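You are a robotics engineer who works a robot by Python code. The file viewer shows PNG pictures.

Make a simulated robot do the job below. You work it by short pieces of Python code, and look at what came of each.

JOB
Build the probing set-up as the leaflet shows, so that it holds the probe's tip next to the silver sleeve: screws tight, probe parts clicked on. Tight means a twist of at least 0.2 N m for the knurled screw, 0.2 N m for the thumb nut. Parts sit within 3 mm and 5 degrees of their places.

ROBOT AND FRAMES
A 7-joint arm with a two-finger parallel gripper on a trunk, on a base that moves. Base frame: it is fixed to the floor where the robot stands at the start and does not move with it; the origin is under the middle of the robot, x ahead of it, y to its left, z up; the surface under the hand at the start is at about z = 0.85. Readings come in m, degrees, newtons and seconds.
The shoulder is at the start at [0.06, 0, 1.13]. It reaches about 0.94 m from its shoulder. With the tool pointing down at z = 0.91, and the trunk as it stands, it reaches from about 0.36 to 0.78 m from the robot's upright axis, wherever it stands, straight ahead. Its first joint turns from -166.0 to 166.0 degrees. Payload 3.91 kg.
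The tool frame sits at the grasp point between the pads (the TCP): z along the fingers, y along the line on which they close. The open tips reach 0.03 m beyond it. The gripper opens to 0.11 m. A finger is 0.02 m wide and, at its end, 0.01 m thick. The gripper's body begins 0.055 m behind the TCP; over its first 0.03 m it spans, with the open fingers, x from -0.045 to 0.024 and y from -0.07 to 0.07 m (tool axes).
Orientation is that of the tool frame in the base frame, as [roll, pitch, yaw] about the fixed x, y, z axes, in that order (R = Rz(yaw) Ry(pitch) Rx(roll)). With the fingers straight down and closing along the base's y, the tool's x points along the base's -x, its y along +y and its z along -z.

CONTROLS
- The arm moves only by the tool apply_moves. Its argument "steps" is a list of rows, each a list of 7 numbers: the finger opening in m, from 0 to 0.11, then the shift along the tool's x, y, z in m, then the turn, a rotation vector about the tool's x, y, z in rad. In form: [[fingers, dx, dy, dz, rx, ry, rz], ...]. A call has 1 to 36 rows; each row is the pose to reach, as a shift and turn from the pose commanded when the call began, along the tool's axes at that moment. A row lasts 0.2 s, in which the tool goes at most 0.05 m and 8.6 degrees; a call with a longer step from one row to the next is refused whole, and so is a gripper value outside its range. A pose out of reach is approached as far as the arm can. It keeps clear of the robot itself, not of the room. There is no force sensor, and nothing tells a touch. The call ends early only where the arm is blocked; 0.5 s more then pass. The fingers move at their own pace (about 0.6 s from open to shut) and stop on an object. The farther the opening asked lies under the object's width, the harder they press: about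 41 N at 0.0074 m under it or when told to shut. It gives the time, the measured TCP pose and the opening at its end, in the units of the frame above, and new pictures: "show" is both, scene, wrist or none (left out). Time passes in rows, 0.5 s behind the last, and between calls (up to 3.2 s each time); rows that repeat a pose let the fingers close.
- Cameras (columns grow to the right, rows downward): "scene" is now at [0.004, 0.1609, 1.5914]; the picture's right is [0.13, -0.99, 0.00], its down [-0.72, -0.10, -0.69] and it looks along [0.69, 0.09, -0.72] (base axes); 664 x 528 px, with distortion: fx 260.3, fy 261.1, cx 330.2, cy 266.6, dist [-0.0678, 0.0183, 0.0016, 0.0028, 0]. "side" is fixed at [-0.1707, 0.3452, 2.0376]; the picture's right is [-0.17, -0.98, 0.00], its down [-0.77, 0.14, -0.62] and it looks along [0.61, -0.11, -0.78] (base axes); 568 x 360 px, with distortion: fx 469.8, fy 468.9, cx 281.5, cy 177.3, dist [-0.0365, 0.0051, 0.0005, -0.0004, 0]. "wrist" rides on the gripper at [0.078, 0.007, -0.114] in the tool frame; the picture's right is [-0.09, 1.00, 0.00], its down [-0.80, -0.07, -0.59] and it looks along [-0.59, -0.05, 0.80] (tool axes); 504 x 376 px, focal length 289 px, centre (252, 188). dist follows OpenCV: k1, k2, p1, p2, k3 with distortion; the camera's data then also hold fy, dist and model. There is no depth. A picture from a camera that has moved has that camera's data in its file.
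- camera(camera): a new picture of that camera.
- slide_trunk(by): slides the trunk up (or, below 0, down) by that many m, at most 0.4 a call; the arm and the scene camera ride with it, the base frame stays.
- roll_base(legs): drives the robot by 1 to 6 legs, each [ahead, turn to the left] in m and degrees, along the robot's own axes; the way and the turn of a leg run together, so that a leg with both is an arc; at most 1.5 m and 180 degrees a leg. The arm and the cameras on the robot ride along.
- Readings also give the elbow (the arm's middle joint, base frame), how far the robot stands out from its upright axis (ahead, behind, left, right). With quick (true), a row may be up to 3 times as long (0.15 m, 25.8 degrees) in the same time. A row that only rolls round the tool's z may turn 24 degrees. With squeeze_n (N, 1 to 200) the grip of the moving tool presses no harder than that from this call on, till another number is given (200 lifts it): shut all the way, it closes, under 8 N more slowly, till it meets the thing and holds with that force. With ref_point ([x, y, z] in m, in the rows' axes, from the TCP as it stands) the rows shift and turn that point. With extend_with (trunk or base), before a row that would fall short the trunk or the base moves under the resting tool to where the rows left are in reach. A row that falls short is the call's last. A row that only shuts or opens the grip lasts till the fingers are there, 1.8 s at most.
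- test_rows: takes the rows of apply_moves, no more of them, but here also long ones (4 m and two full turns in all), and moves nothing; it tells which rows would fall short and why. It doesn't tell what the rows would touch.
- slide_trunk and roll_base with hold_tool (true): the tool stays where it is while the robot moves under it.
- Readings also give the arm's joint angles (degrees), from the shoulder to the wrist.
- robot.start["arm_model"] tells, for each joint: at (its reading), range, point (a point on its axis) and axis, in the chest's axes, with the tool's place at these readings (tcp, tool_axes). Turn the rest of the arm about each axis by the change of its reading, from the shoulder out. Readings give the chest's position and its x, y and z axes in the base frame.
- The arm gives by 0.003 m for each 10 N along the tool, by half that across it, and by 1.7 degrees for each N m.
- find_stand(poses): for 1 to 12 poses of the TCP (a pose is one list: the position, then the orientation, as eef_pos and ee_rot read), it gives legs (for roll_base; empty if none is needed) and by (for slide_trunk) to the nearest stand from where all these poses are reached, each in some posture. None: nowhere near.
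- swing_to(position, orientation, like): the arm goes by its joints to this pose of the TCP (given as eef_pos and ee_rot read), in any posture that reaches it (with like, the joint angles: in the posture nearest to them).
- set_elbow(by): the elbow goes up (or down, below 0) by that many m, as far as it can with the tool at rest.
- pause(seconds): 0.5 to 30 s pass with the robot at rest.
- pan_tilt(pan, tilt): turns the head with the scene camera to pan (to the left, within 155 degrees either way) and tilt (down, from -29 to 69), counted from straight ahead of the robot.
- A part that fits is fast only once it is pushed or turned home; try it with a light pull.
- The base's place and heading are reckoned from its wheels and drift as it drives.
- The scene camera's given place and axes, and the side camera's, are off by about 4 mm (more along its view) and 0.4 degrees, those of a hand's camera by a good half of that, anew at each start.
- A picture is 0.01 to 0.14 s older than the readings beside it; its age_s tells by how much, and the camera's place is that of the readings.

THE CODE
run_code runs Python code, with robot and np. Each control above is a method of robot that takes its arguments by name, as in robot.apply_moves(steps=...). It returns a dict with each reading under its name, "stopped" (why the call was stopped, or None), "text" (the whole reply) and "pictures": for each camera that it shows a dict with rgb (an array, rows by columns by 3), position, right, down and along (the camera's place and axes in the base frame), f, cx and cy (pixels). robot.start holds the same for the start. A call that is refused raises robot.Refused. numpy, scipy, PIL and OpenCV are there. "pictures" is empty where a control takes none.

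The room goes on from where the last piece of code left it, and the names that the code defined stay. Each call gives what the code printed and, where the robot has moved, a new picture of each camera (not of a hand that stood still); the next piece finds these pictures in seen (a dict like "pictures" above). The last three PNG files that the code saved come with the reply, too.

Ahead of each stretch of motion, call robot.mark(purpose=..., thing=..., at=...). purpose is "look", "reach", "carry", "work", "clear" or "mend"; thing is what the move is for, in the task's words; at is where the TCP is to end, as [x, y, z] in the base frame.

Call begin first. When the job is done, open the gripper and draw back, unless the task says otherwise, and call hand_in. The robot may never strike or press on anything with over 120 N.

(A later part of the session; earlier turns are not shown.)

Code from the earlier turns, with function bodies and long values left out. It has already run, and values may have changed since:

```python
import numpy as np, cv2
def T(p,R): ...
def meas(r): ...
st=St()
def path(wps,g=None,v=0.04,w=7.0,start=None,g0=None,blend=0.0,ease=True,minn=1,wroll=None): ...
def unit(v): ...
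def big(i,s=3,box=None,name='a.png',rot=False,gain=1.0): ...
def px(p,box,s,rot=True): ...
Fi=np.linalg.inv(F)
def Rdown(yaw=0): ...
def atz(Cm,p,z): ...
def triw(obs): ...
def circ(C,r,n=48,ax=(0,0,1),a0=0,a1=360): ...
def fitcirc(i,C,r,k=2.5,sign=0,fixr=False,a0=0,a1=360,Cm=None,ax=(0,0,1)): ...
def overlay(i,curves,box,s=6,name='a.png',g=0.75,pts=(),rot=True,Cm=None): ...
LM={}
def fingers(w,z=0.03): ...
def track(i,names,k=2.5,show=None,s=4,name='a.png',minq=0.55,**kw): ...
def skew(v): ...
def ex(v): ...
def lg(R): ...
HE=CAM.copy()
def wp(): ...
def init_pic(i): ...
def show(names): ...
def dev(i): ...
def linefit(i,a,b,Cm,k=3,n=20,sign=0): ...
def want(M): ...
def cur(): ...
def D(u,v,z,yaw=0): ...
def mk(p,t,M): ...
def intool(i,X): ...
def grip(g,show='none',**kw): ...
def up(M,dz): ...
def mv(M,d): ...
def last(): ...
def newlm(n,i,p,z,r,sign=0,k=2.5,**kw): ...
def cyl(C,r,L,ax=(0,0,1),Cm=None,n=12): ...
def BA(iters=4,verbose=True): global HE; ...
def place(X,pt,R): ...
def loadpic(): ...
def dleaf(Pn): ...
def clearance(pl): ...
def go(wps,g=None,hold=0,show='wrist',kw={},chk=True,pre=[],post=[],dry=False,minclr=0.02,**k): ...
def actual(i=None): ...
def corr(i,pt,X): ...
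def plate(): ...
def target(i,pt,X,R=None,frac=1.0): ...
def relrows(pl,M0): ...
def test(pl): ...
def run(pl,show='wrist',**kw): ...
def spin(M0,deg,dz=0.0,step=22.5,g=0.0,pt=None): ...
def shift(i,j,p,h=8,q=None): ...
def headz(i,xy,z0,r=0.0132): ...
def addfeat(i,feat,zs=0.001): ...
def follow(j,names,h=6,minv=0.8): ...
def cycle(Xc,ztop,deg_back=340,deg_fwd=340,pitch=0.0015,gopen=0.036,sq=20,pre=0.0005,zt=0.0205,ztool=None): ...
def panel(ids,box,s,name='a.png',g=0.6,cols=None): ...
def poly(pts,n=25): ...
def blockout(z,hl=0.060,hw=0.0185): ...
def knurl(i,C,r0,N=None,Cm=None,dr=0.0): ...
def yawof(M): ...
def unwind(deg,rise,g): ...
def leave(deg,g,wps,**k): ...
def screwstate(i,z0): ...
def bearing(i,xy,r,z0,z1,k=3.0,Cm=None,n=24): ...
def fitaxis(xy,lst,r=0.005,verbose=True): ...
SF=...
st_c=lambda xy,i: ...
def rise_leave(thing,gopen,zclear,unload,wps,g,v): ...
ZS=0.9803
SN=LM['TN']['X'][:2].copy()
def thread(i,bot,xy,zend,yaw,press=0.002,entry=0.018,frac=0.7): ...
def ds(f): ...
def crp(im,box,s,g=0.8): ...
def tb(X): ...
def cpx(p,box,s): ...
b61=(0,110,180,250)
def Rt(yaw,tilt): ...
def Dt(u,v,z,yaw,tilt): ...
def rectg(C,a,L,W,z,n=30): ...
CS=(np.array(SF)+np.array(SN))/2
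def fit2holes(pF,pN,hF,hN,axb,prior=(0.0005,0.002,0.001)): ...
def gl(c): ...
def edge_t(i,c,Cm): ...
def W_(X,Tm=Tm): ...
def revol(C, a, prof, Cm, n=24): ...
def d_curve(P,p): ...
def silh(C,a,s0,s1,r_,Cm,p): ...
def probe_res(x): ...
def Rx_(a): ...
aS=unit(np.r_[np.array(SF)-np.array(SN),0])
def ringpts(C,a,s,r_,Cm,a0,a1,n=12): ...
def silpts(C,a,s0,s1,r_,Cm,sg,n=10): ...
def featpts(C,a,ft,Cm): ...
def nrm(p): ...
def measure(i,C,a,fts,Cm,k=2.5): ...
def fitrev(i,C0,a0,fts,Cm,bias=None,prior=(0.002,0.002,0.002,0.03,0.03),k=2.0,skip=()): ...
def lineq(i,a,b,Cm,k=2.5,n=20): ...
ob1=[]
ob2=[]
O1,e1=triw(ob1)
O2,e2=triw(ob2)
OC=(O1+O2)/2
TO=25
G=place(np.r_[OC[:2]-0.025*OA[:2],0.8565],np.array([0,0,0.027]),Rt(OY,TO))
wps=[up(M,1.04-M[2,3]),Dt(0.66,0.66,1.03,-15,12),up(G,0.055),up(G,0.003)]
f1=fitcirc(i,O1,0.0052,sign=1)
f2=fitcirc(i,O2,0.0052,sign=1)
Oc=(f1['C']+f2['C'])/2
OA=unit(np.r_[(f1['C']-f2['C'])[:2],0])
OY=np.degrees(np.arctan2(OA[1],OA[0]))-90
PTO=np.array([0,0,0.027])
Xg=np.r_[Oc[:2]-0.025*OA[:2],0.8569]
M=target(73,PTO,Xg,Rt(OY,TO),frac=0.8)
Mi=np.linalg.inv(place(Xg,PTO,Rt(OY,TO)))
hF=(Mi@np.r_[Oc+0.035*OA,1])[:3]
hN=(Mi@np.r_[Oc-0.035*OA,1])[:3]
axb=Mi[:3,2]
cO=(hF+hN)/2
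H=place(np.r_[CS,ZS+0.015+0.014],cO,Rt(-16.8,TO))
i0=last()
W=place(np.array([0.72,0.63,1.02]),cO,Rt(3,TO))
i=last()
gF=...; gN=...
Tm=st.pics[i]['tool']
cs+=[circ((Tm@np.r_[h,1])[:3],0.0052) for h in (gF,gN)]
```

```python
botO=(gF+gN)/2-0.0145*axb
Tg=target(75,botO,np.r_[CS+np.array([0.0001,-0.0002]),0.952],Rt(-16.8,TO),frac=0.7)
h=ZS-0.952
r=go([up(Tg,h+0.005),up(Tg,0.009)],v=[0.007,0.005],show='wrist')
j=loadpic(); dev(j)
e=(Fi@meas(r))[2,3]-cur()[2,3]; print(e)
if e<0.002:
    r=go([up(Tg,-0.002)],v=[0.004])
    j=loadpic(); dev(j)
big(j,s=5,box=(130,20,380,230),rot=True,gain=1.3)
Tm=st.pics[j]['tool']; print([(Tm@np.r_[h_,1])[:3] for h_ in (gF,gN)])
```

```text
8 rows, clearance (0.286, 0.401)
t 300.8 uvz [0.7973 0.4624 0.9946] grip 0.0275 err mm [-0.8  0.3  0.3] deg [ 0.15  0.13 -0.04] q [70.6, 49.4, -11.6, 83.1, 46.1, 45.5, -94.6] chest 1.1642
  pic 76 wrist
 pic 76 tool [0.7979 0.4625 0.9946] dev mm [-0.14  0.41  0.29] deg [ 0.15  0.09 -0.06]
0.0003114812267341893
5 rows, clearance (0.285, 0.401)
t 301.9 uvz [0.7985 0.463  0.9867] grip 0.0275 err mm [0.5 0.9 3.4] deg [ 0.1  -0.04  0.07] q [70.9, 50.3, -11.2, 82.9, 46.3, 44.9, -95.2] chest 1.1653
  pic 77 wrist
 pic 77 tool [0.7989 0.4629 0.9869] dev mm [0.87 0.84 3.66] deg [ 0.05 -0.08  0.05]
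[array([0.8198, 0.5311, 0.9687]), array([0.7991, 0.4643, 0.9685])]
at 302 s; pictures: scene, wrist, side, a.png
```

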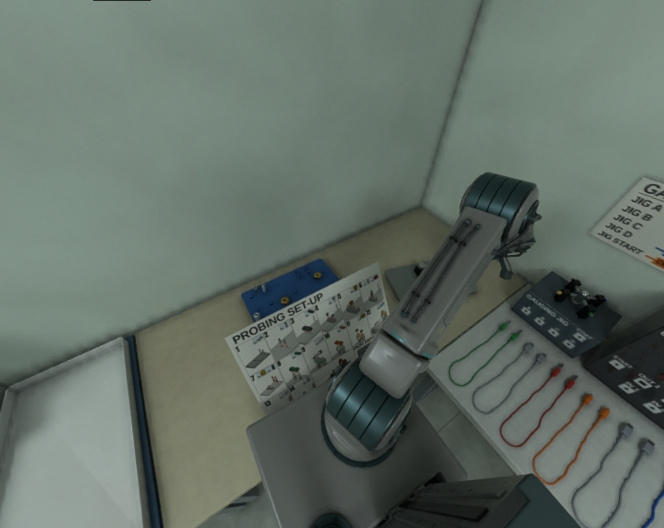

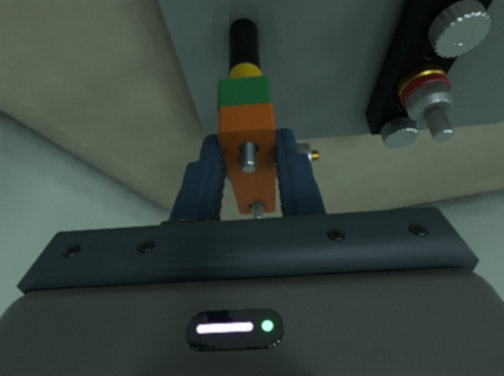

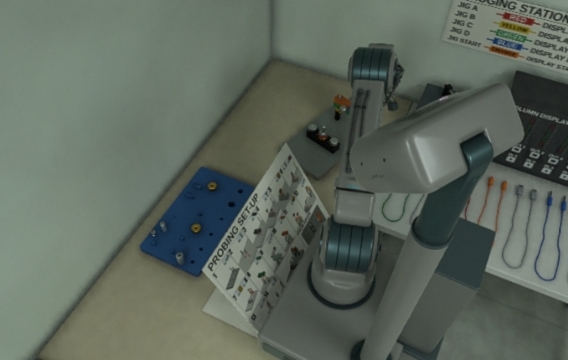

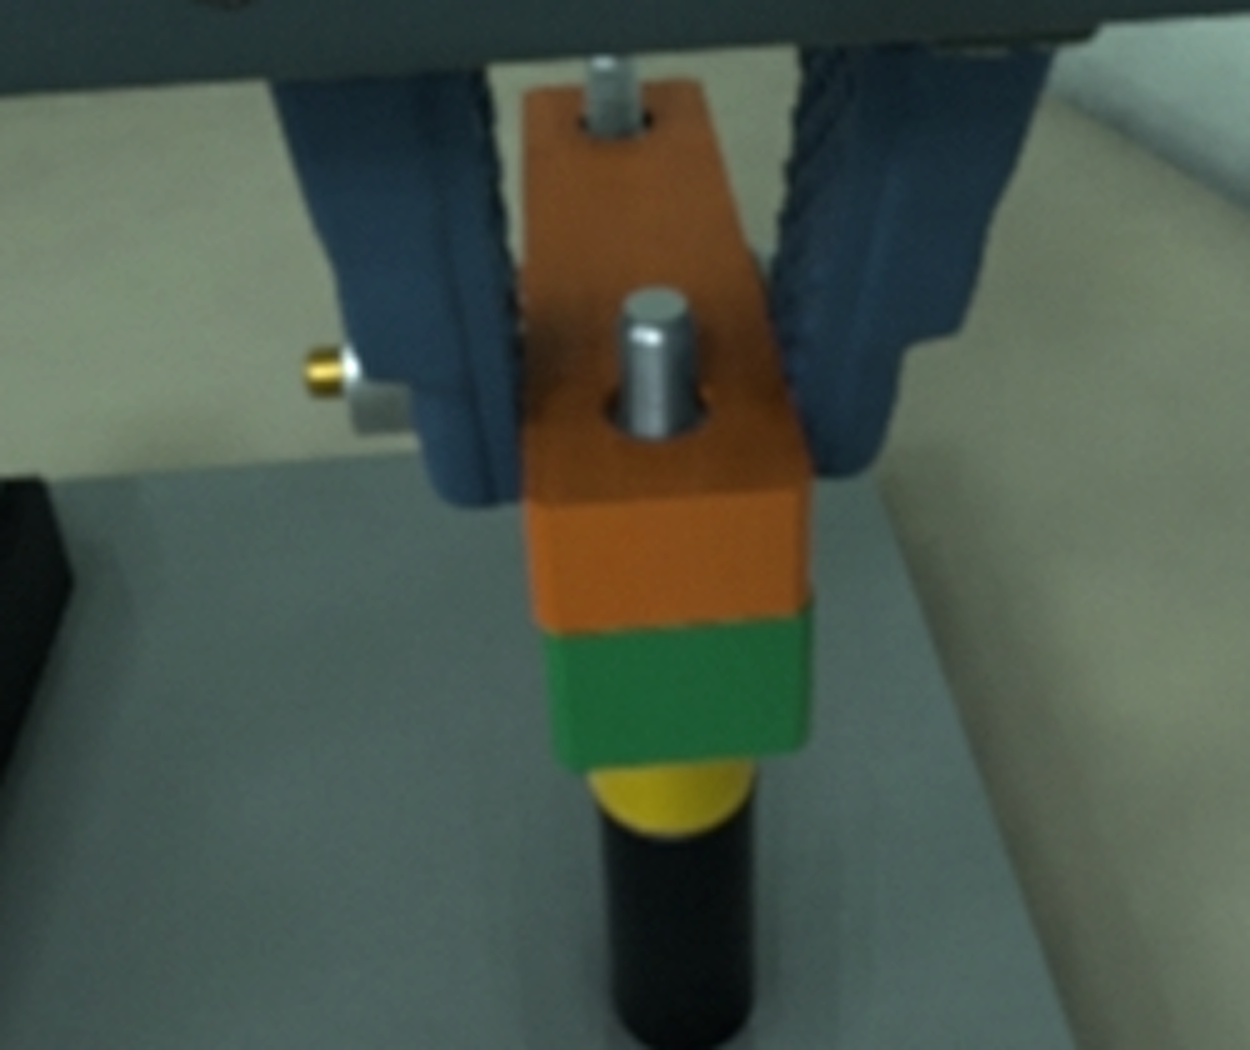

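```python
for fn in (cycle,spin,unwind,leave,knurl,headz): ds(fn); print()
print([ (j_['range']) for j_ in robot.start['arm_model']['joints']] if 'joints' in robot.start['arm_model'] else robot.start['arm_model'])
```

```text
cycle : cur call0 =>M, M; copy|self call0 =>M0, ztool; pop_jump_if_to L1 ztop, zt + jump_forwardto L2 ztool M0 (2, 3) =>; M0 copy|self call0 =>M1, Xc; M1 None 2 build_slice 3 build_tuple =>; ztop, zt + M1 (2, 3) =>; 0.0 want M0 call1 build_tuple gopen want M0 call1 build_tuple build_list =>pl; spin want M0 call1 deg_back unary_negati gopen 23.5 ('g', 'step') call4 =>sp; want M1 call1 None 3 build_slice 3 build_tuple binary_subsc want M0 call1 None 3 build_slice 3 build_tuple binary_subsc - =>d; pl enumerate sp call1 get_iter j g M_ swap build_list swap get_iter for_iterto L4 unpack_seque =>j; unpack_seque =>g; =>M_; g mv M_ d j 1 + * len sp call1 / call2 build_tuple list_append jump_backwarto L3 end_for ; swap =>M_; =>g; =>j; += =>pl, pl; -1 binary_subsc 1 binary_subsc =>M, pl; 0.0 M build_tuple build_list += =>pl; test pl call1 =>t; 'every row' t contains_op pop_jump_if_to L5  t call0 raise_vararg pl spin M, deg_fwd pitch, deg_fwd * 360 / pre + 0.0 23.5 ('dz', 'g', 'step') call5 += =>pl; run pl, sq ('squeeze_n',) call2 =>r; loadpic call0 return_value swap ; swap =>M_; =>g; =>j; reraise

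spin : int np ceil|self abs deg call1 step / call1 call1 1 + =>n; np ones|self n call1 =>w; 0.5 copy w 0 =>; w -1 =>; np cumsum|self w call1 w sum|self call0 / =>s; build_list =>out; s get_iter for_iterto L3 =>t; T 0 0 dz, t * build_list Rz deg, t * call1 call2 =>Q; pt pop_jump_if_to L2 T pt np eye|self 3 call1 call2 Q @ T np array|self pt call1 unary_negati np eye|self 3 call1 call2 @ =>Q; out append|self g, M0 Q @ build_tuple call1 ; jump_backwarto L1 end_for ; out return_value

unwind : int np ceil|self abs deg call1 23.5 / call1 call1 =>n; np ones|self n 1 + call1 =>w; 0.5 w 0 =>; 0.5 w -1 =>; np cumsum|self w call1 w sum|self call0 / =>s; cur call0 =>M; s get_iter t swap build_list swap get_iter for_iterto L2 =>t, g; M T 0 0 rise unary_negati t * build_list Rz deg unary_negati t * call1 call2 @ build_tuple list_append jump_backwarto L1 end_for ; swap =>t; return_value swap ; swap =>t; reraise

leave : (0.02, 0.008, 0.0) get_iter for_iterto L2 =>rise; unwind deg, rise g call3 =>pre, pre; -1 binary_subsc 1 binary_subsc =>M; go wps M call1 build_tuple 'pre' pre build_map k dict_merge call1 swap ; return_value end_for ; return_constNone push_exc_inf robot Refused check_exc_ma pop_jump_if_to L3 =>e; print 'refused' rise, e call3 ; pop_except None =>e; delete_faste jump_backwarto L1 None =>e; delete_faste reraise reraise copy pop_except reraise

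knurl : make_celln make_cellsp Cm pop_jump_if_to L1 HE jump_forwardto L2 Cm =>Cm; st pics i binary_subsc 'rgb' binary_subsc astype|self float call1 mean|self 2 call1 =>img; fitcirc i, C r0 3 Cm ('k', 'Cm') call5 =>f, f; 'C' binary_subsc =>C; np radians|self np arange|self 0 360 1.0 call3 call1 =>a; build_list =>out; np array|self C call1 f 'r' binary_subsc dr + np c_ np cos|self a call1 np sin|self a call1 0 a * build_tuple binary_subsc * + =>P_; pj Cm, P_ call2 =>p; map_coordinates img, p None None build_slice 1 build_tuple binary_subsc p None None build_slice 0 build_tuple binary_subsc build_list 3 ('order',) call3 =>I, I; gaussian_filter I 8 'wrap' ('mode',) call3 - =>I; np abs|self np cos|self a call1 call1 0.5 compare_op> 1.0 * =>w; range 16 36 call2 get_iter n swap build_map swap get_iter for_iterto L4 =>n, n; I, w * np exp|self (-0-1j) n * a * call1 * sum|self call0 w sum|self call0 / map_add jump_backwarto L3 end_for ; swap =>n; =>sp; max sp sp build_tuple <code object <lambda> at 0x7f2c6068f000, make_functio set_functionclosure ('key',) call2 =>best, N; copy to_bool pop_jump_if_to L5 ; best =>n; I, w * np cos|self a call1 0 compare_op> * np exp|self (-0-1j) n * a * call1 * sum|self call0 =>near; I, w * np cos|self a call1 0 compare_op< * np exp|self (-0-1j) n * a * call1 * sum|self call0 =>far; n build_tuple <code object <lambda> at 0x7f2c60f60f50, make_functio set_functionclosure =>ph; best round abs sp n binary_subsc call1 1 call2 ph sp n binary_subsc call1 ph near call1 ph far call1 build_tuple return_value swap ; swap =>n; reraise

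headz : fitcirc i np r_ xy, z0 build_tuple binary_subsc r 3.5 ('k',) call4 =>f; rayw campose i call1 f 'p' binary_subsc call2 unpack_seque =>o, d; np array|self xy call1 o None 2 binary_slice - d None 2 binary_slice @ d None 2 binary_slice d None 2 binary_slice @ / =>t, o; t, d * + 2 binary_subsc f build_tuple return_value

{'at': [9.5, 4.1, -3.08, 116.37, 0.27, 59.54, -12.71], 'range': [[-164.0, 164.0], [-84.0, 118.0], [-147.0, 147.0], [2.0, 147.0], [-164.0, 164.0], [-115.0, 115.0], [-172.0, 172.0]], 'point': [[0.06, -0.0001, -0.1599], [0.06, -0.0001, 0.0001], [0.068, -0.0014, 0.1138], [0.1235, -0.0128, 0.3764], [0.2365, -0.038, 0.3522], [0.4366, -0.0831, 0.2316], [0.4366, -0.0831, 0.1616]], 'axis': [[0.0, 0.0001, -1.0], [0.1651, 0.9863, 0.0001], [0.0705, -0.0119, 0.9974], [0.2176, 0.976, -0.0038], [0.8409, -0.1895, -0.5069], [0.22, 0.9755, 0.0003], [0.0, 0.0003, -1.0]], 'slides': [False, False, False, False, False, False, False], 'tcp': [0.4366, -0.0831, 0.0266], 'tool_axes': [[-1.0, 0.0, 0.0], [0.0, 1.0, 0.0003], [0.0, 0.0003, -1.0]]}
at 302 s; pictures: none, as the robot has not moved
```

```python
print(type(st.log),len(st.log)); print(st.log[-1] if not isinstance(st.log[-1],dict) else {k:v for k,v in st.log[-1].items() if k not in('pictures','text')})
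for i in range(24,42):
    M=st.pics[i]['tool']; print(i,np.round(M[:3,3],4),round(yawof(M),1),st.pics[i].get('load'))
```

```text
<class 'list'> 98
(array([[-0.7256, -0.5995,  0.3379,  0.9164],
       [-0.5434,  0.8004,  0.2531, -0.0978],
       [-0.4222, -0.    , -0.9065,  0.9839],
       [ 0.    ,  0.    ,  0.    ,  1.    ]]), array([[-0.7207, -0.6046,  0.3391,  0.9182],
       [-0.5471,  0.7965,  0.2574, -0.0946],
       [-0.4258,  0.    , -0.9048,  0.9867],
       [ 0.    ,  0.    ,  0.    ,  1.    ]]), [70.9, 50.3, -11.2, 82.9, 46.3, 44.9, -95.2], 0.0275)
24 [0.704  0.5768 0.9378] 112.0 True
25 [0.7041 0.5763 0.9351] 132.2 True
26 [0.7056 0.5769 0.9341] 131.7 True
27 [0.7037 0.5767 0.9311] 132.0 True
28 [0.7029 0.5765 0.9304] 131.9 True
29 [0.7036 0.5765 0.9303] 132.3 True
30 [0.7036 0.5754 0.9303] 114.3 True
31 [0.7037 0.5764 0.9302] 107.9 True
32 [0.2746 0.6783 0.92  ] 0.0 None
33 [0.6779 0.4884 0.9823] 100.1 None
34 [0.6773 0.488  0.9371] 103.8 True
35 [0.6773 0.4878 0.9361] 123.8 True
36 [0.6775 0.4878 0.9345] 123.9 True
37 [0.678  0.4881 0.9349] 123.8 True
38 [0.6777 0.488  0.9353] 123.6 True
39 [0.6765 0.4884 0.9318] 259.2 True
40 [0.6773 0.4878 0.9322] 237.6 True
41 [0.3338 0.6792 0.9026] 0.1 None
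at 302 s; pictures: none, as the robot has not moved
```

```python
for k,l in enumerate(st.log):
    M=Fi@l[1]
    if 0.92<M[2,3]<0.99 and abs(M[0,3]-0.69)<0.03: print(k,np.round(M[:3,3],4),round(yawof(M),1),l[2],l[3])
M=up(cur(),0.06)
for nm,xy in (('SN',SN),('SF',SF)):
  for y0 in (50,60,70,80,90,100):
    S=D(xy[0],xy[1],1.01,y0)
    pl=path([want(M),want(D(xy[0],xy[1],1.03,0)),want(S)],v=0.045,w=8.3)
    pl=[pl[len(pl)//4],pl[len(pl)//2],pl[3*len(pl)//4],pl[-1]]+spin(want(S),340,step=23.5)
    print(nm,y0,test(pl)[:200])
```

```text
12 [0.6987 0.5554 0.9739] 252.8 [42.6, 50.4, -26.1, 85.9, 26.4, 49.8, 27.9] 0.0084
13 [0.6995 0.5557 0.9358] 252.8 [43.6, 53.9, -24.5, 86.1, 27.7, 46.1, 26.9] 0.0084
18 [0.6851 0.5089 0.9402] -74.8 [50.8, 48.4, -17.2, 94.5, 19.6, 40.1, -4.6] 0.0083
27 [0.7047 0.5761 0.984 ] 88.0 [68.5, 49.6, 16.8, 82.0, -16.3, 50.8, -136.6] 0.0242
28 [0.7038 0.5755 0.938 ] 112.0 [71.0, 55.1, 21.0, 81.9, -23.3, 47.5, -156.0] 0.0242
29 [0.7046 0.576  0.9348] 132.3 [28.3, 66.0, -51.7, 81.8, 55.9, 60.0, 133.8] 0.0242
30 [0.7052 0.5763 0.9338] 131.8 [28.2, 66.1, -51.6, 81.9, 56.3, 59.5, 134.1] 0.0246
31 [0.7043 0.5763 0.9311] 132.0 [28.2, 65.9, -51.4, 82.2, 56.0, 59.2, 133.8] 0.0246
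32 [0.7023 0.5761 0.9297] 131.9 [28.0, 66.3, -52.1, 82.1, 56.7, 59.8, 133.6] 0.0246
33 [0.7038 0.5759 0.9303] 132.4 [27.8, 66.9, -52.7, 81.8, 57.3, 60.3, 133.1] 0.0245
34 [0.7034 0.5757 0.9303] 114.2 [26.9, 68.0, -54.8, 82.1, 59.6, 61.5, 149.8] 0.0244
35 [0.7034 0.5757 0.9303] 108.0 [26.5, 68.4, -55.5, 82.1, 60.4, 62.0, 156.1] 0.0244
36 [0.7036 0.5759 0.9301] 106.9 [26.5, 68.5, -55.6, 82.0, 60.5, 62.1, 157.0] 0.0403
38 [0.6772 0.4881 0.9823] 100.2 [73.5, 41.7, 12.5, 97.9, -12.9, 41.7, -156.4] 0.0243
39 [0.6771 0.4875 0.9364] 103.9 [75.8, 47.0, 15.4, 97.8, -18.1, 37.8, -156.3] 0.0243
40 [0.6779 0.487  0.9358] 123.9 [26.9, 63.5, -57.4, 98.2, 64.1, 57.1, 124.7] 0.0243
41 [0.6774 0.4886 0.9348] 124.0 [27.0, 63.4, -57.2, 98.1, 63.7, 57.0, 124.9] 0.0243
42 [0.6777 0.4887 0.9349] 123.8 [27.0, 63.6, -57.4, 98.0, 64.0, 57.3, 125.1] 0.0239
43 [0.6771 0.4876 0.935 ] 123.6 [26.4, 64.5, -58.5, 97.9, 65.2, 58.3, 124.6] 0.0238
44 [0.6769 0.489  0.9312] 259.3 [40.2, 52.3, -34.8, 97.9, 41.4, 43.4, 3.2] 0.0239
45 [0.6772 0.4887 0.9312] 237.6 [37.6, 53.8, -38.9, 98.0, 46.0, 45.2, 21.6] 0.0244
46 [0.6774 0.4889 0.9308] 237.1 [37.5, 53.9, -39.0, 97.9, 46.1, 45.3, 22.2] 0.0423
48 [0.6908 0.5317 0.9752] -61.3 [41.6, 49.0, -29.2, 90.6, 29.7, 48.2, -22.8] 0.029
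49 [0.6913 0.531  0.9274] -61.9 [43.2, 53.7, -26.8, 90.3, 31.6, 43.8, -23.7] 0.029
50 [0.6917 0.5309 0.9274] -62.0 [43.2, 53.5, -26.8, 90.4, 31.6, 43.8, -23.7] 0.0398
53 [0.6914 0.5312 0.9694] -74.9 [39.9, 50.6, -32.1, 90.3, 33.0, 49.1, -11.6] 0.0285
54 [0.6905 0.5316 0.935 ] -74.9 [40.9, 53.5, -30.2, 90.8, 34.6, 45.0, -12.7] 0.0285
55 [0.6908 0.5319 0.9345] -74.9 [40.9, 53.5, -30.1, 90.8, 34.6, 44.9, -12.7] 0.0384
58 [0.6919 0.531  0.9589] 269.9 [38.3, 52.6, -34.7, 90.5, 37.2, 49.0, 0.7] 0.0107
59 [0.6919 0.5312 0.9587] 269.9 [38.3, 52.5, -34.7, 90.5, 37.2, 49.0, 0.7] 0.0299
SN 50 would fall short: row 20 (row 20: joint 7 at its end (1 is at the shoulder); short by 0.0 m and 11.0 degrees; another posture of the arm reaches the last pose; with extend_with the robot looks for a p
SN 60 every row is in reach
SN 70 every row is in reach
SN 80 every row is in reach
SN 90 every row is in reach
SN 100 every row is in reach
SF 50 would fall short: row 19, 20 (row 19: joint 7 at its end (1 is at the shoulder); short by 0.0 m and 12.0 degrees; another posture of the arm reaches the last pose; with extend_with the robot looks for
SF 60 would fall short: row 20 (row 20: joint 7 at its end (1 is at the shoulder); short by 0.001 m and 13.0 degrees; another posture of the arm reaches the last pose; with extend_with the robot looks for a
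SF 70 every row is in reach
SF 80 every row is in reach
SF 90 every row is in reach
SF 100 every row is in reach
at 302 s; pictures: scene, wrist, side
```

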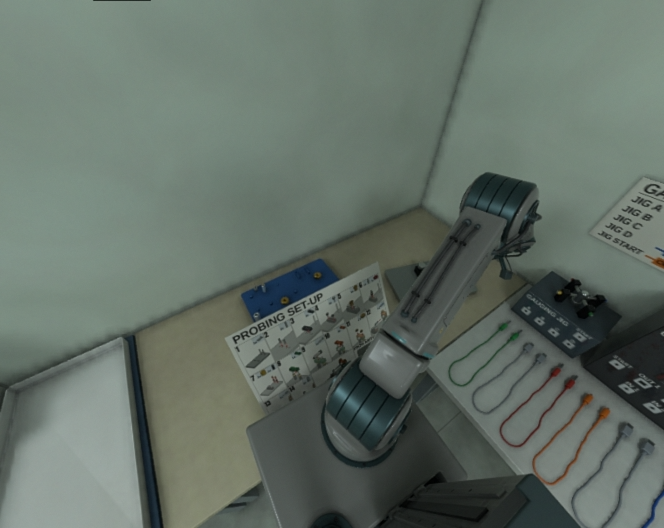

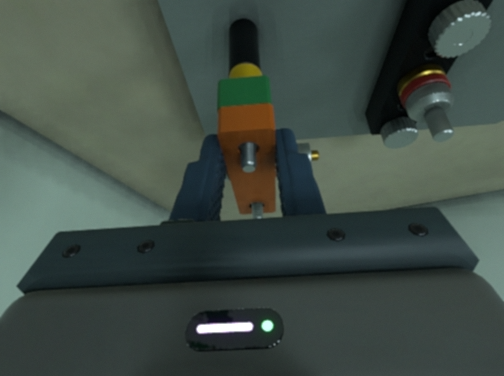

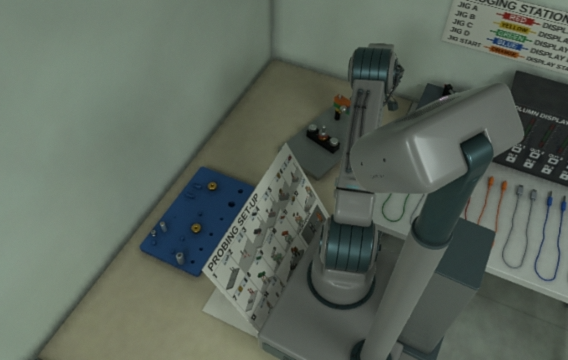

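```python
M=rise_leave('orange clamp',0.038,1.04,0.003,None,None,None)
N2=LM['nut2']['X']; print(N2)
G=D(N2[0],N2[1],N2[2]+0.0185,25)
wps=[up(M,1.045-M[2,3]),Dt(0.54,0.69,1.025,10,8),up(G,0.055),G]
mk('reach','thumb nut',G)
r=go(wps,g=0.038,v=[0.03,0.045,0.045,0.016],w=8.3,blend=1.5)
i=last(); print(i)
track(i,['nut2','nut1'],show=(100,0,504,230),s=3.5 if False else 3)
BA(); dev(i); show(['nut2']); print(intool(i,LM['nut2']['X']))
```

```text
2 rows, clearance (0.286, 0.401)
t 302.7 uvz [0.8005 0.4626 0.985 ] grip 0.0383 err mm [ 2.5  0.5 -1.3] deg [ 0.1  -0.04  0.07] q [70.9, 50.4, -11.2, 82.8, 46.3, 44.9, -95.2] chest 1.1636
[0.3594 0.7623 0.8794]
20 rows, clearance (0.06, 0.067)
t 307.1 uvz [0.359  0.7622 0.8989] grip 0.0383 err mm [-0.4 -0.   1. ] deg [0.09 0.04 0.09] q [8.3, 49.4, -12.8, 101.2, 19.2, 31.4, -60.0] chest 1.1636
  pic 78 wrist
78
nut2 d [-0.81 -0.94] r 13.31 q 0.73 
nut1 none
BA rms 0.15 worst [(0.6, 'B3', 33), (0.5, 'S1', 68), (0.5, 'pin1', 8), (0.4, 'blk2', 6)] HE mm [ 1.33  1.14 -1.49] deg [0.05 0.02 0.04] sd [0.22 0.19 0.37]
 pic 78 tool [0.3589 0.7625 0.8985] dev mm [-0.42  0.16  0.52] deg [ 0.14  0.06 -0.07]
  nut2 [0.3595 0.7623 0.8794] sd [0.2 0.2 0.4] r 13.5 [6, 7, 44, 45, 61, 78]
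[ 0.0004 -0.0004  0.0191]
at 307 s; pictures: scene, wrist, side, a.png
```

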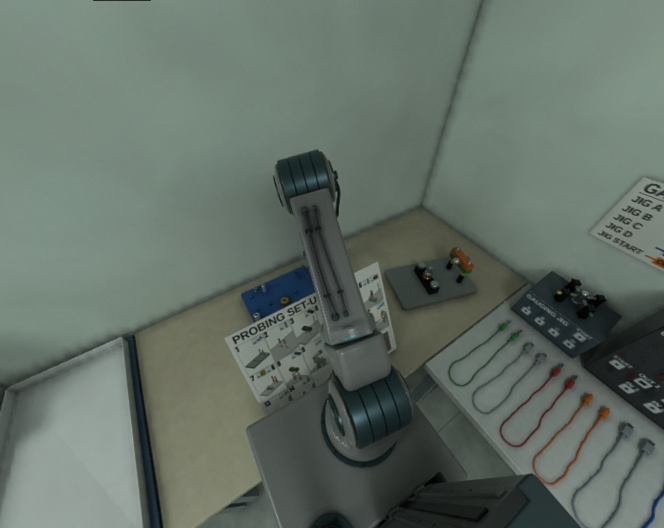

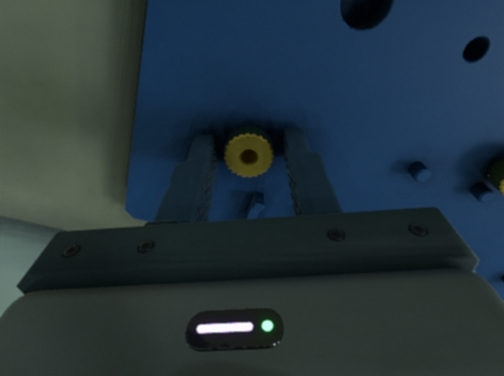

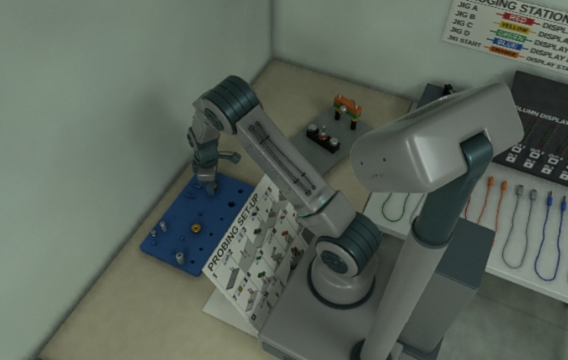

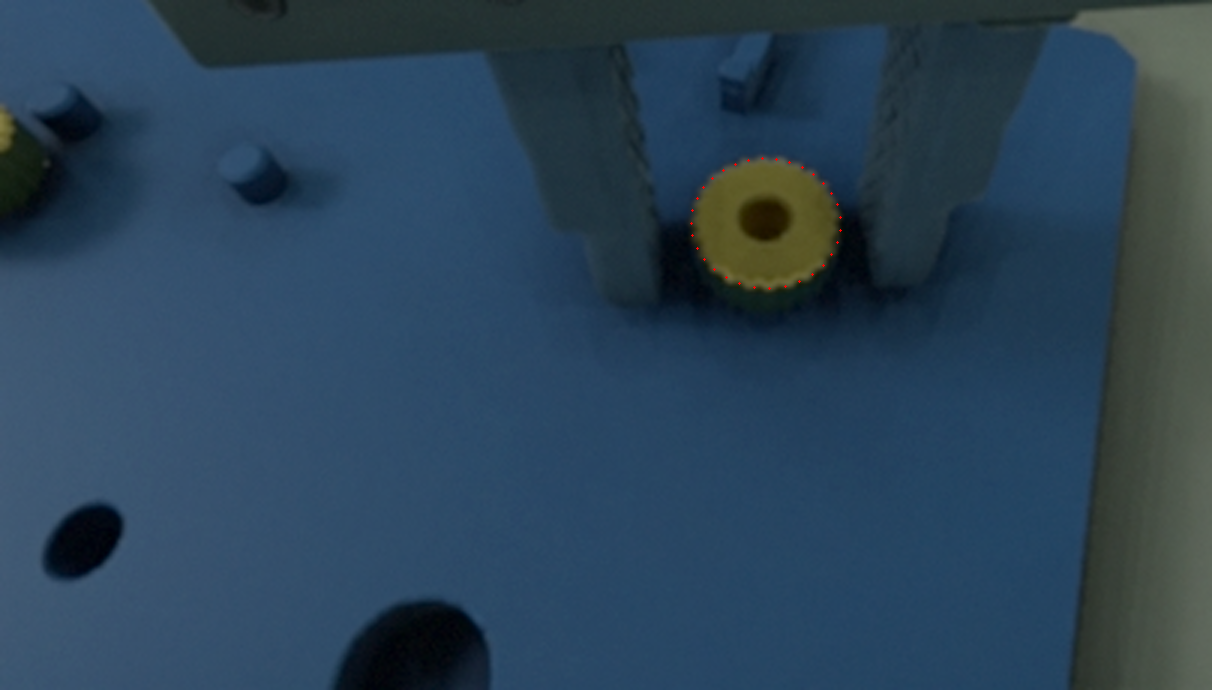

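```python
M=target(78,np.array([0,0,0.0187]),LM['nut2']['X'],Rdown(25),frac=0.8)
H=D(SF[0],SF[1],1.028,88)
mk('carry','thumb nut',up(H,-0.018))
r=go([],pre=[(0.031,M),(0.0,M)],show='none')
r=go([up(M,0.045),D(0.54,0.70,1.03,48),D(0.74,0.57,1.045,80),H],v=[0.022,0.045,0.045,0.03],w=8.3,blend=1.5)
i=last(); print(i)
track(i,['S1','S2','MT','TN']); BA(); dev(i)
fn_=fitcirc(i,np.array([0,0,0.019]),0.0133,Cm=HE); print(fn_); print(fitcirc(i,np.array([0,0,0.019]),0.0045,Cm=HE,sign=1))
Tm=st.pics[i]['tool']
cs=[rectg(CS,aS,0.1,0.028,0.968),circ(np.r_[SF,ZS],0.0035),circ(np.r_[SF,0.968],0.0052),circ(np.r_[SN,0.968],0.0052),circ(np.r_[SN,ZS],0.0035)]
cs+=[circ((Tm@np.r_[fn_['C']+np.array([0,0,d_]),1])[:3],0.0133) for d_ in (0,0.015)]
overlay(i,cs,(180,20,440,210),s=6)
```

```text
2 rows, clearance (0.127, 0.067)
t 307.7 uvz [0.359  0.7624 0.8987] grip 0.0247 err mm [-0.8  0.2  1. ] deg [ 0.02 -0.22 -0.07] q [7.8, 49.5, -13.3, 101.1, 19.0, 31.5, -59.5] chest 1.1636
17 rows, clearance (0.087, 0.067)
t 311.6 uvz [0.8192 0.5315 1.0275] grip 0.0247 err mm [ 0.6  0.8 -0.5] deg [ 0.11  0.2  -0.01] q [64.7, 59.0, -3.2, 52.6, 3.1, 68.6, -157.4] chest 1.1624
  pic 79 wrist
79
S1 d [ 0.42 -0.07] r 13.16 q 0.55 
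S2 d [2.44 0.85] r 12.29 q 0.35 REJ
MT d [1.43 0.92] r 6.56 q 0.53 REJ
TN d [0.64 0.95] r 3.04 q 1.0 
BA rms 0.15 worst [(0.6, 'B3', 33), (0.5, 'S1', 68), (0.5, 'pin1', 8), (0.4, 'blk2', 6)] HE mm [ 1.35  1.13 -1.52] deg [0.05 0.02 0.04] sd [0.21 0.18 0.36]
 pic 79 tool [0.819  0.5314 1.0281] dev mm [0.34 0.57 0.12] deg [0.12 0.16 0.03]
{'p': array([249.0636, 158.1512]), 'r': np.float64(0.012612711440561857), 'C': array([-0.0005, -0.0001,  0.0186]), 'rms': 0.2983549793760264, 'q': 0.8166666666666667}
{'p': array([249.5932, 157.6945]), 'r': np.float64(0.004715693127619312), 'C': array([-0.0003,  0.0002,  0.0188]), 'rms': 0.3111778985222958, 'q': 0.8833333333333333}
at 312 s; pictures: scene, wrist, side, a.png
```

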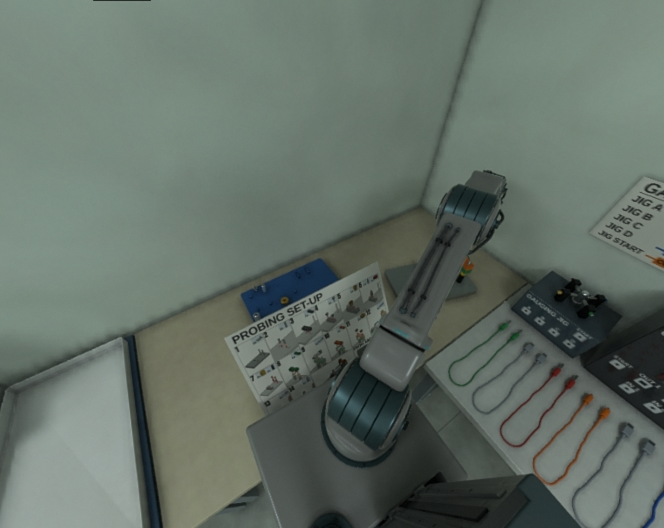

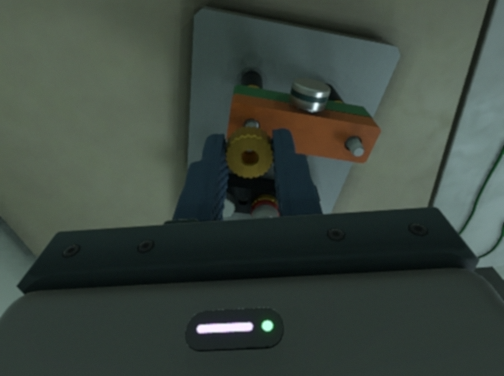

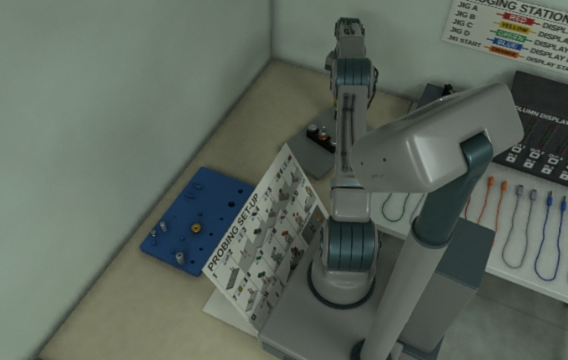

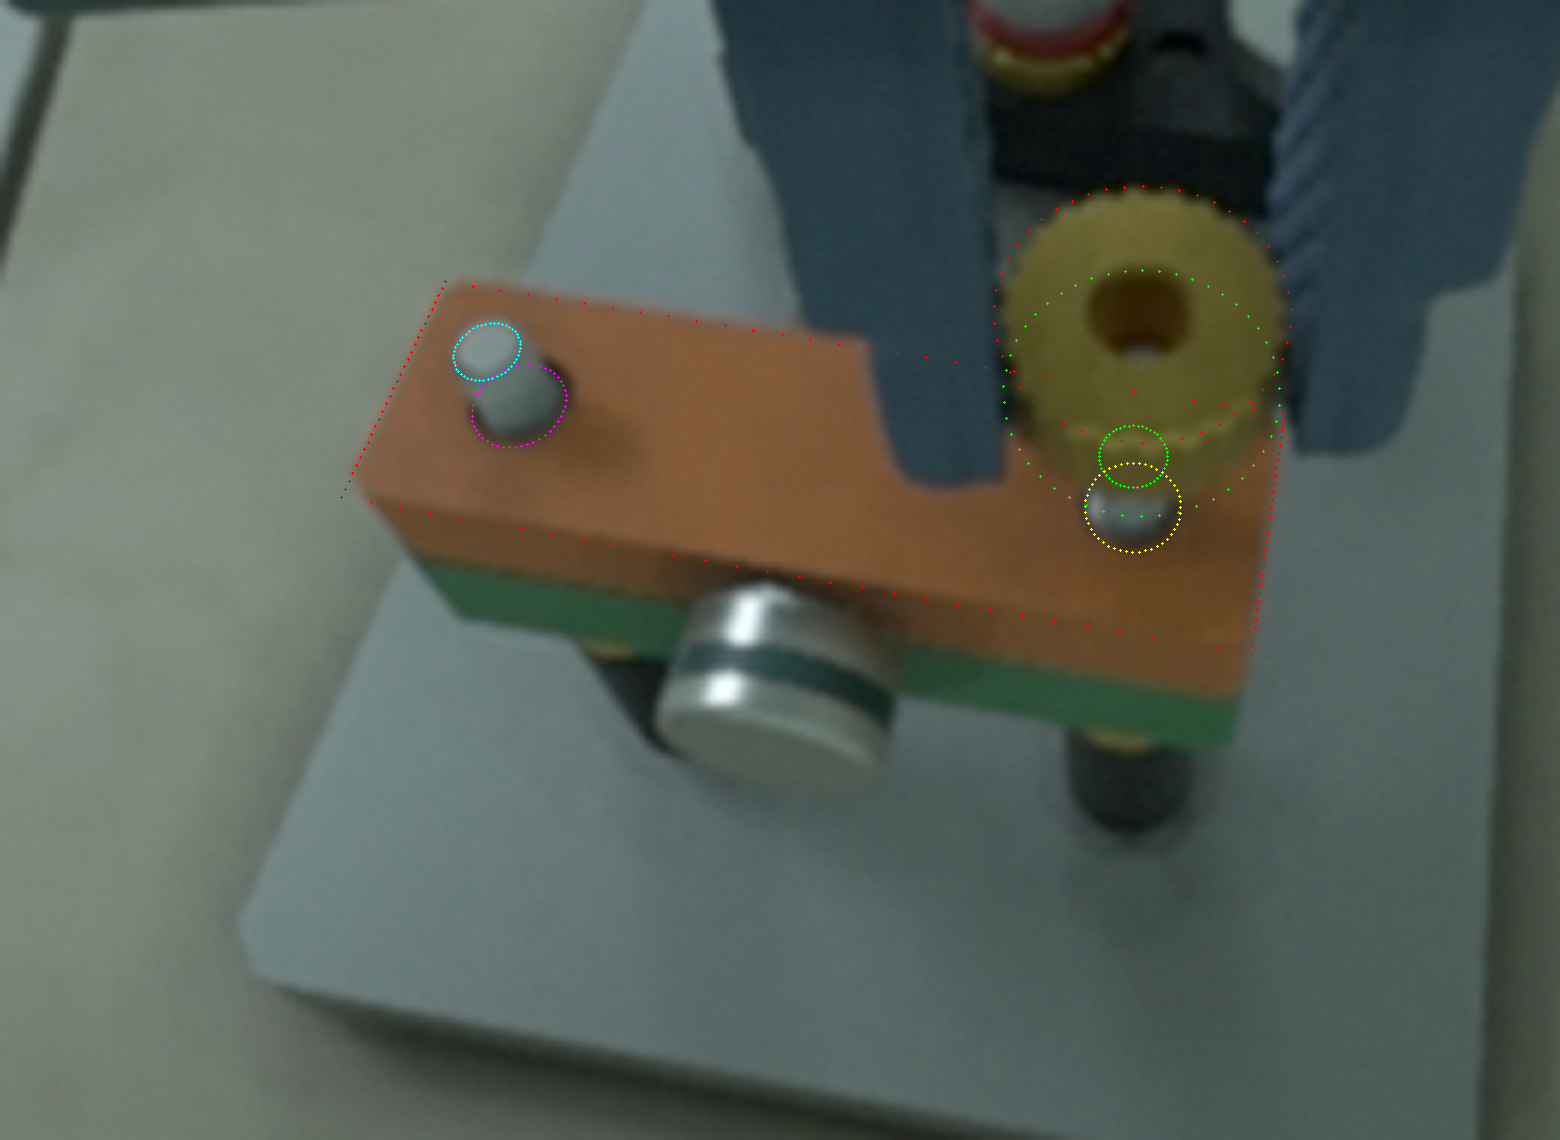

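```python
LM['S1']['obs'].pop(79,None); BA(verbose=False); dev(79)
SF2=np.array([0.8185,0.5304])
botN=np.array([-0.0003,0,0.0328])
Tg=target(79,botN,np.r_[SF2,ZS],Rdown(88),frac=0.7)
r=go([up(Tg,0.004),up(Tg,-0.0055)],v=[0.006,0.003],kw=dict(squeeze_n=40))
j=loadpic(); dev(j)
Tm=st.pics[j]['tool']; print((Tm@np.r_[botN,1])[:3])
print(fitcirc(j,np.array([0,0,0.019]),0.0133,Cm=HE))
big(j,s=6,box=(180,70,420,220),rot=True,gain=1.3)
```

```text
pic 79 tool [0.819  0.5313 1.028 ] dev mm [0.34 0.49 0.05] deg [0.12 0.15 0.03]
7 rows, clearance (0.325, 0.298)
t 313.2 uvz [0.8177 0.5302 1.0078] grip 0.0247 err mm [-0.9  0.2  0.2] deg [0.09 0.41 0.11] q [64.9, 60.3, -3.0, 53.6, 3.1, 66.5, -157.4] chest 1.1623
  pic 80 wrist
 pic 80 tool [0.8178 0.5305 1.0077] dev mm [-0.77  0.41  0.15] deg [0.21 0.48 0.09]
[0.8173 0.5305 0.9749]
{'p': array([249.2703, 156.996 ]), 'r': np.float64(0.013012575206784113), 'C': array([-0.    ,  0.0001,  0.019 ]), 'rms': 0.4696324992691044, 'q': 0.65}
at 313 s; pictures: scene, wrist, side, a.png
```

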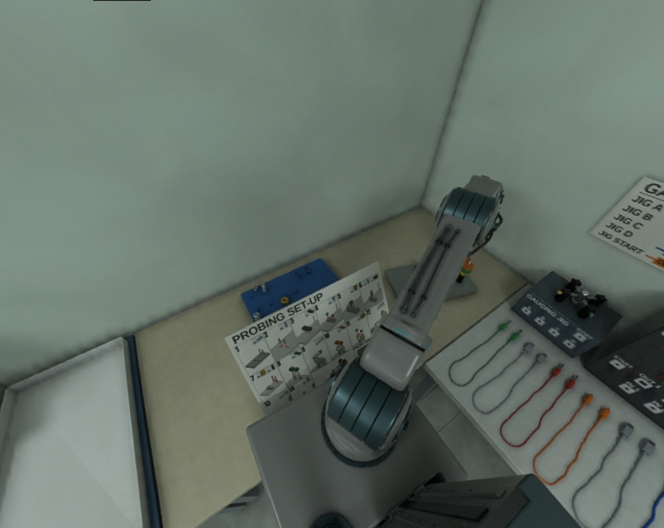

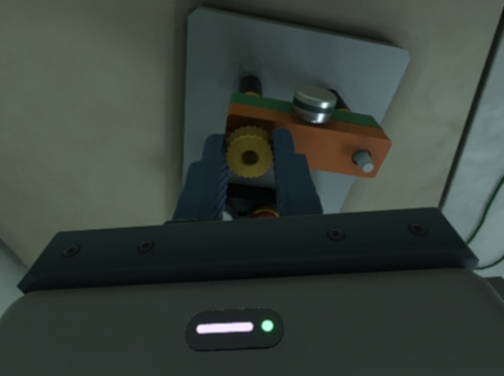

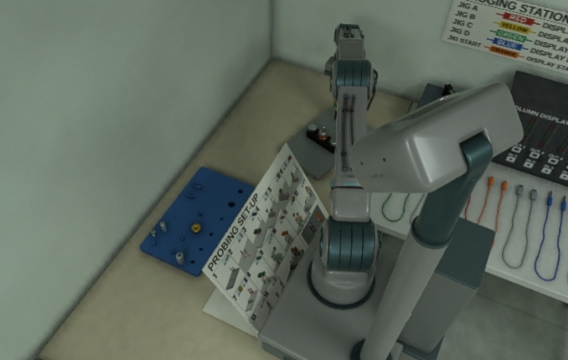

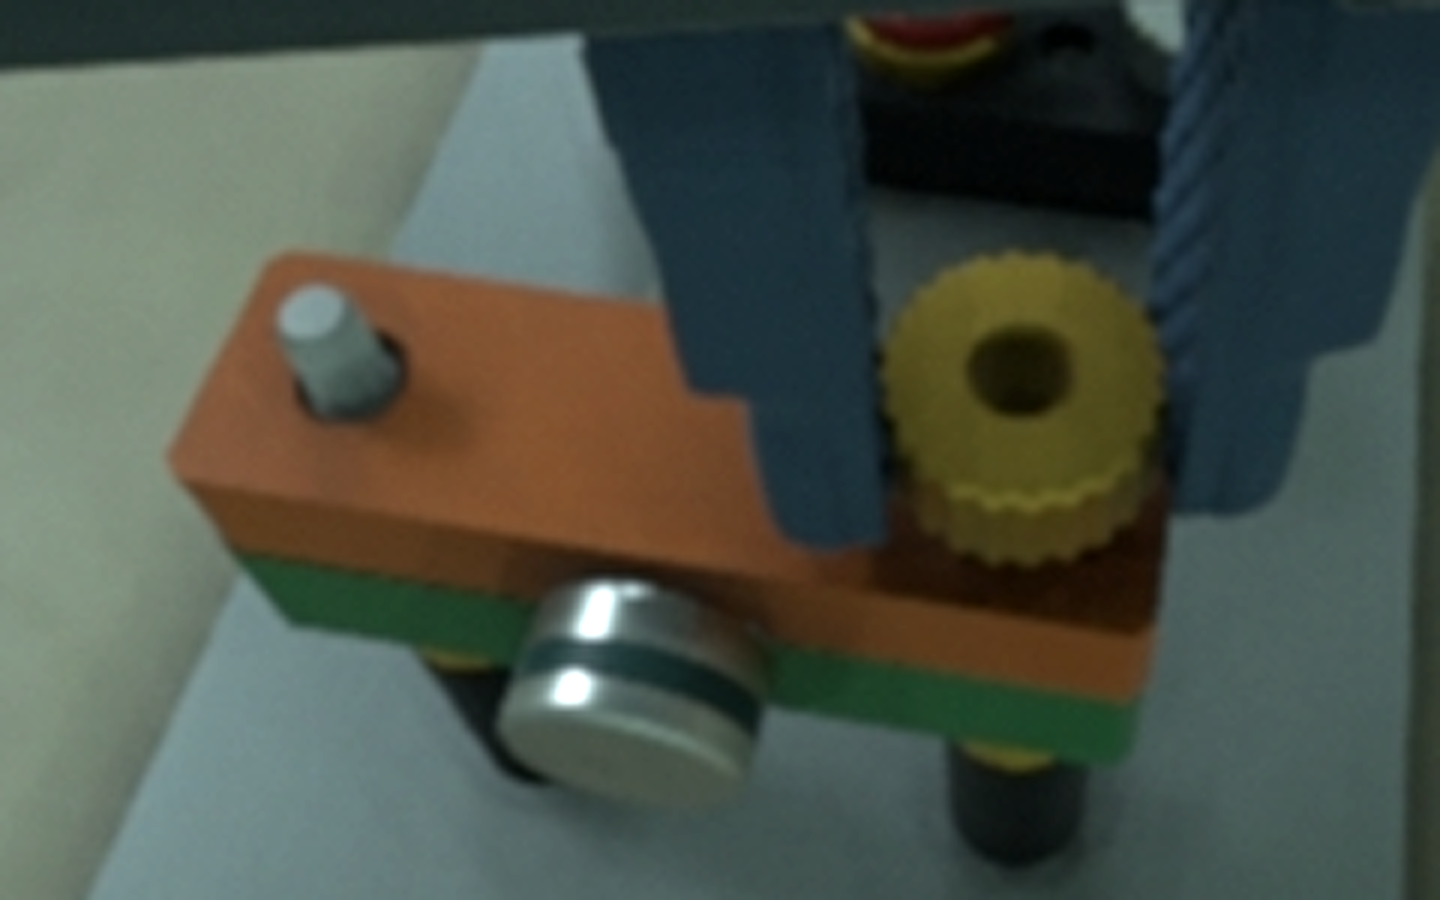

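```python
def stroke(M0,deg,dz0,dz1):
    sp=spin(want(M0),deg,dz=dz1,step=23.5)
    return [(g_,M_@T([0,0,dz0*min(1,(k+1)/2)],np.eye(3))) for k,(g_,M_) in enumerate(sp)]
M0=cur()
mk('work','thumb nut',up(M0,-0.004))
pl=stroke(M0,340,0.0025,0.0014); print(test(pl))
r=run(pl,squeeze_n=40)
j=loadpic(); dev(j); print(tb(r['elbow']) if 'elbow' in r else [k for k in r])
def nutstate(j,xy,z0):
    z,f_=headz(j,xy,z0); C=intool(j,np.r_[xy,z]); 
    print('top z',round(z,4),'in tool',np.round(C*1e3,1),'q',f_['q'],'knurl',knurl(j,C,0.0132,24)); return z
nutstate(j,SF2,0.986)
big(j,s=6,box=(80,40,340,220),rot=True,gain=1.3)
```

```text
every row is in reach
t 316.8 uvz [0.8172 0.5303 1.0056] grip 0.0247 err mm [-1.4  0.3  1.9] deg [ 0.02  0.3  -0.09] q [44.3, 71.8, -58.6, 53.9, 56.2, 77.7, 161.0] chest 1.1648
  pic 81 wrist
 pic 81 tool [0.8174 0.5307 1.0061] dev mm [-1.14  0.66  2.47] deg [ 0.07  0.27 -0.09]
[0.4706 0.5032 1.2638]
top z 0.9885 in tool [ 1.   0.6 17.6] q 0.6833333333333333 knurl (24, np.float64(1.3), 14.6, 0.1, 11.3)
at 317 s; pictures: scene, wrist, side, a.png
```

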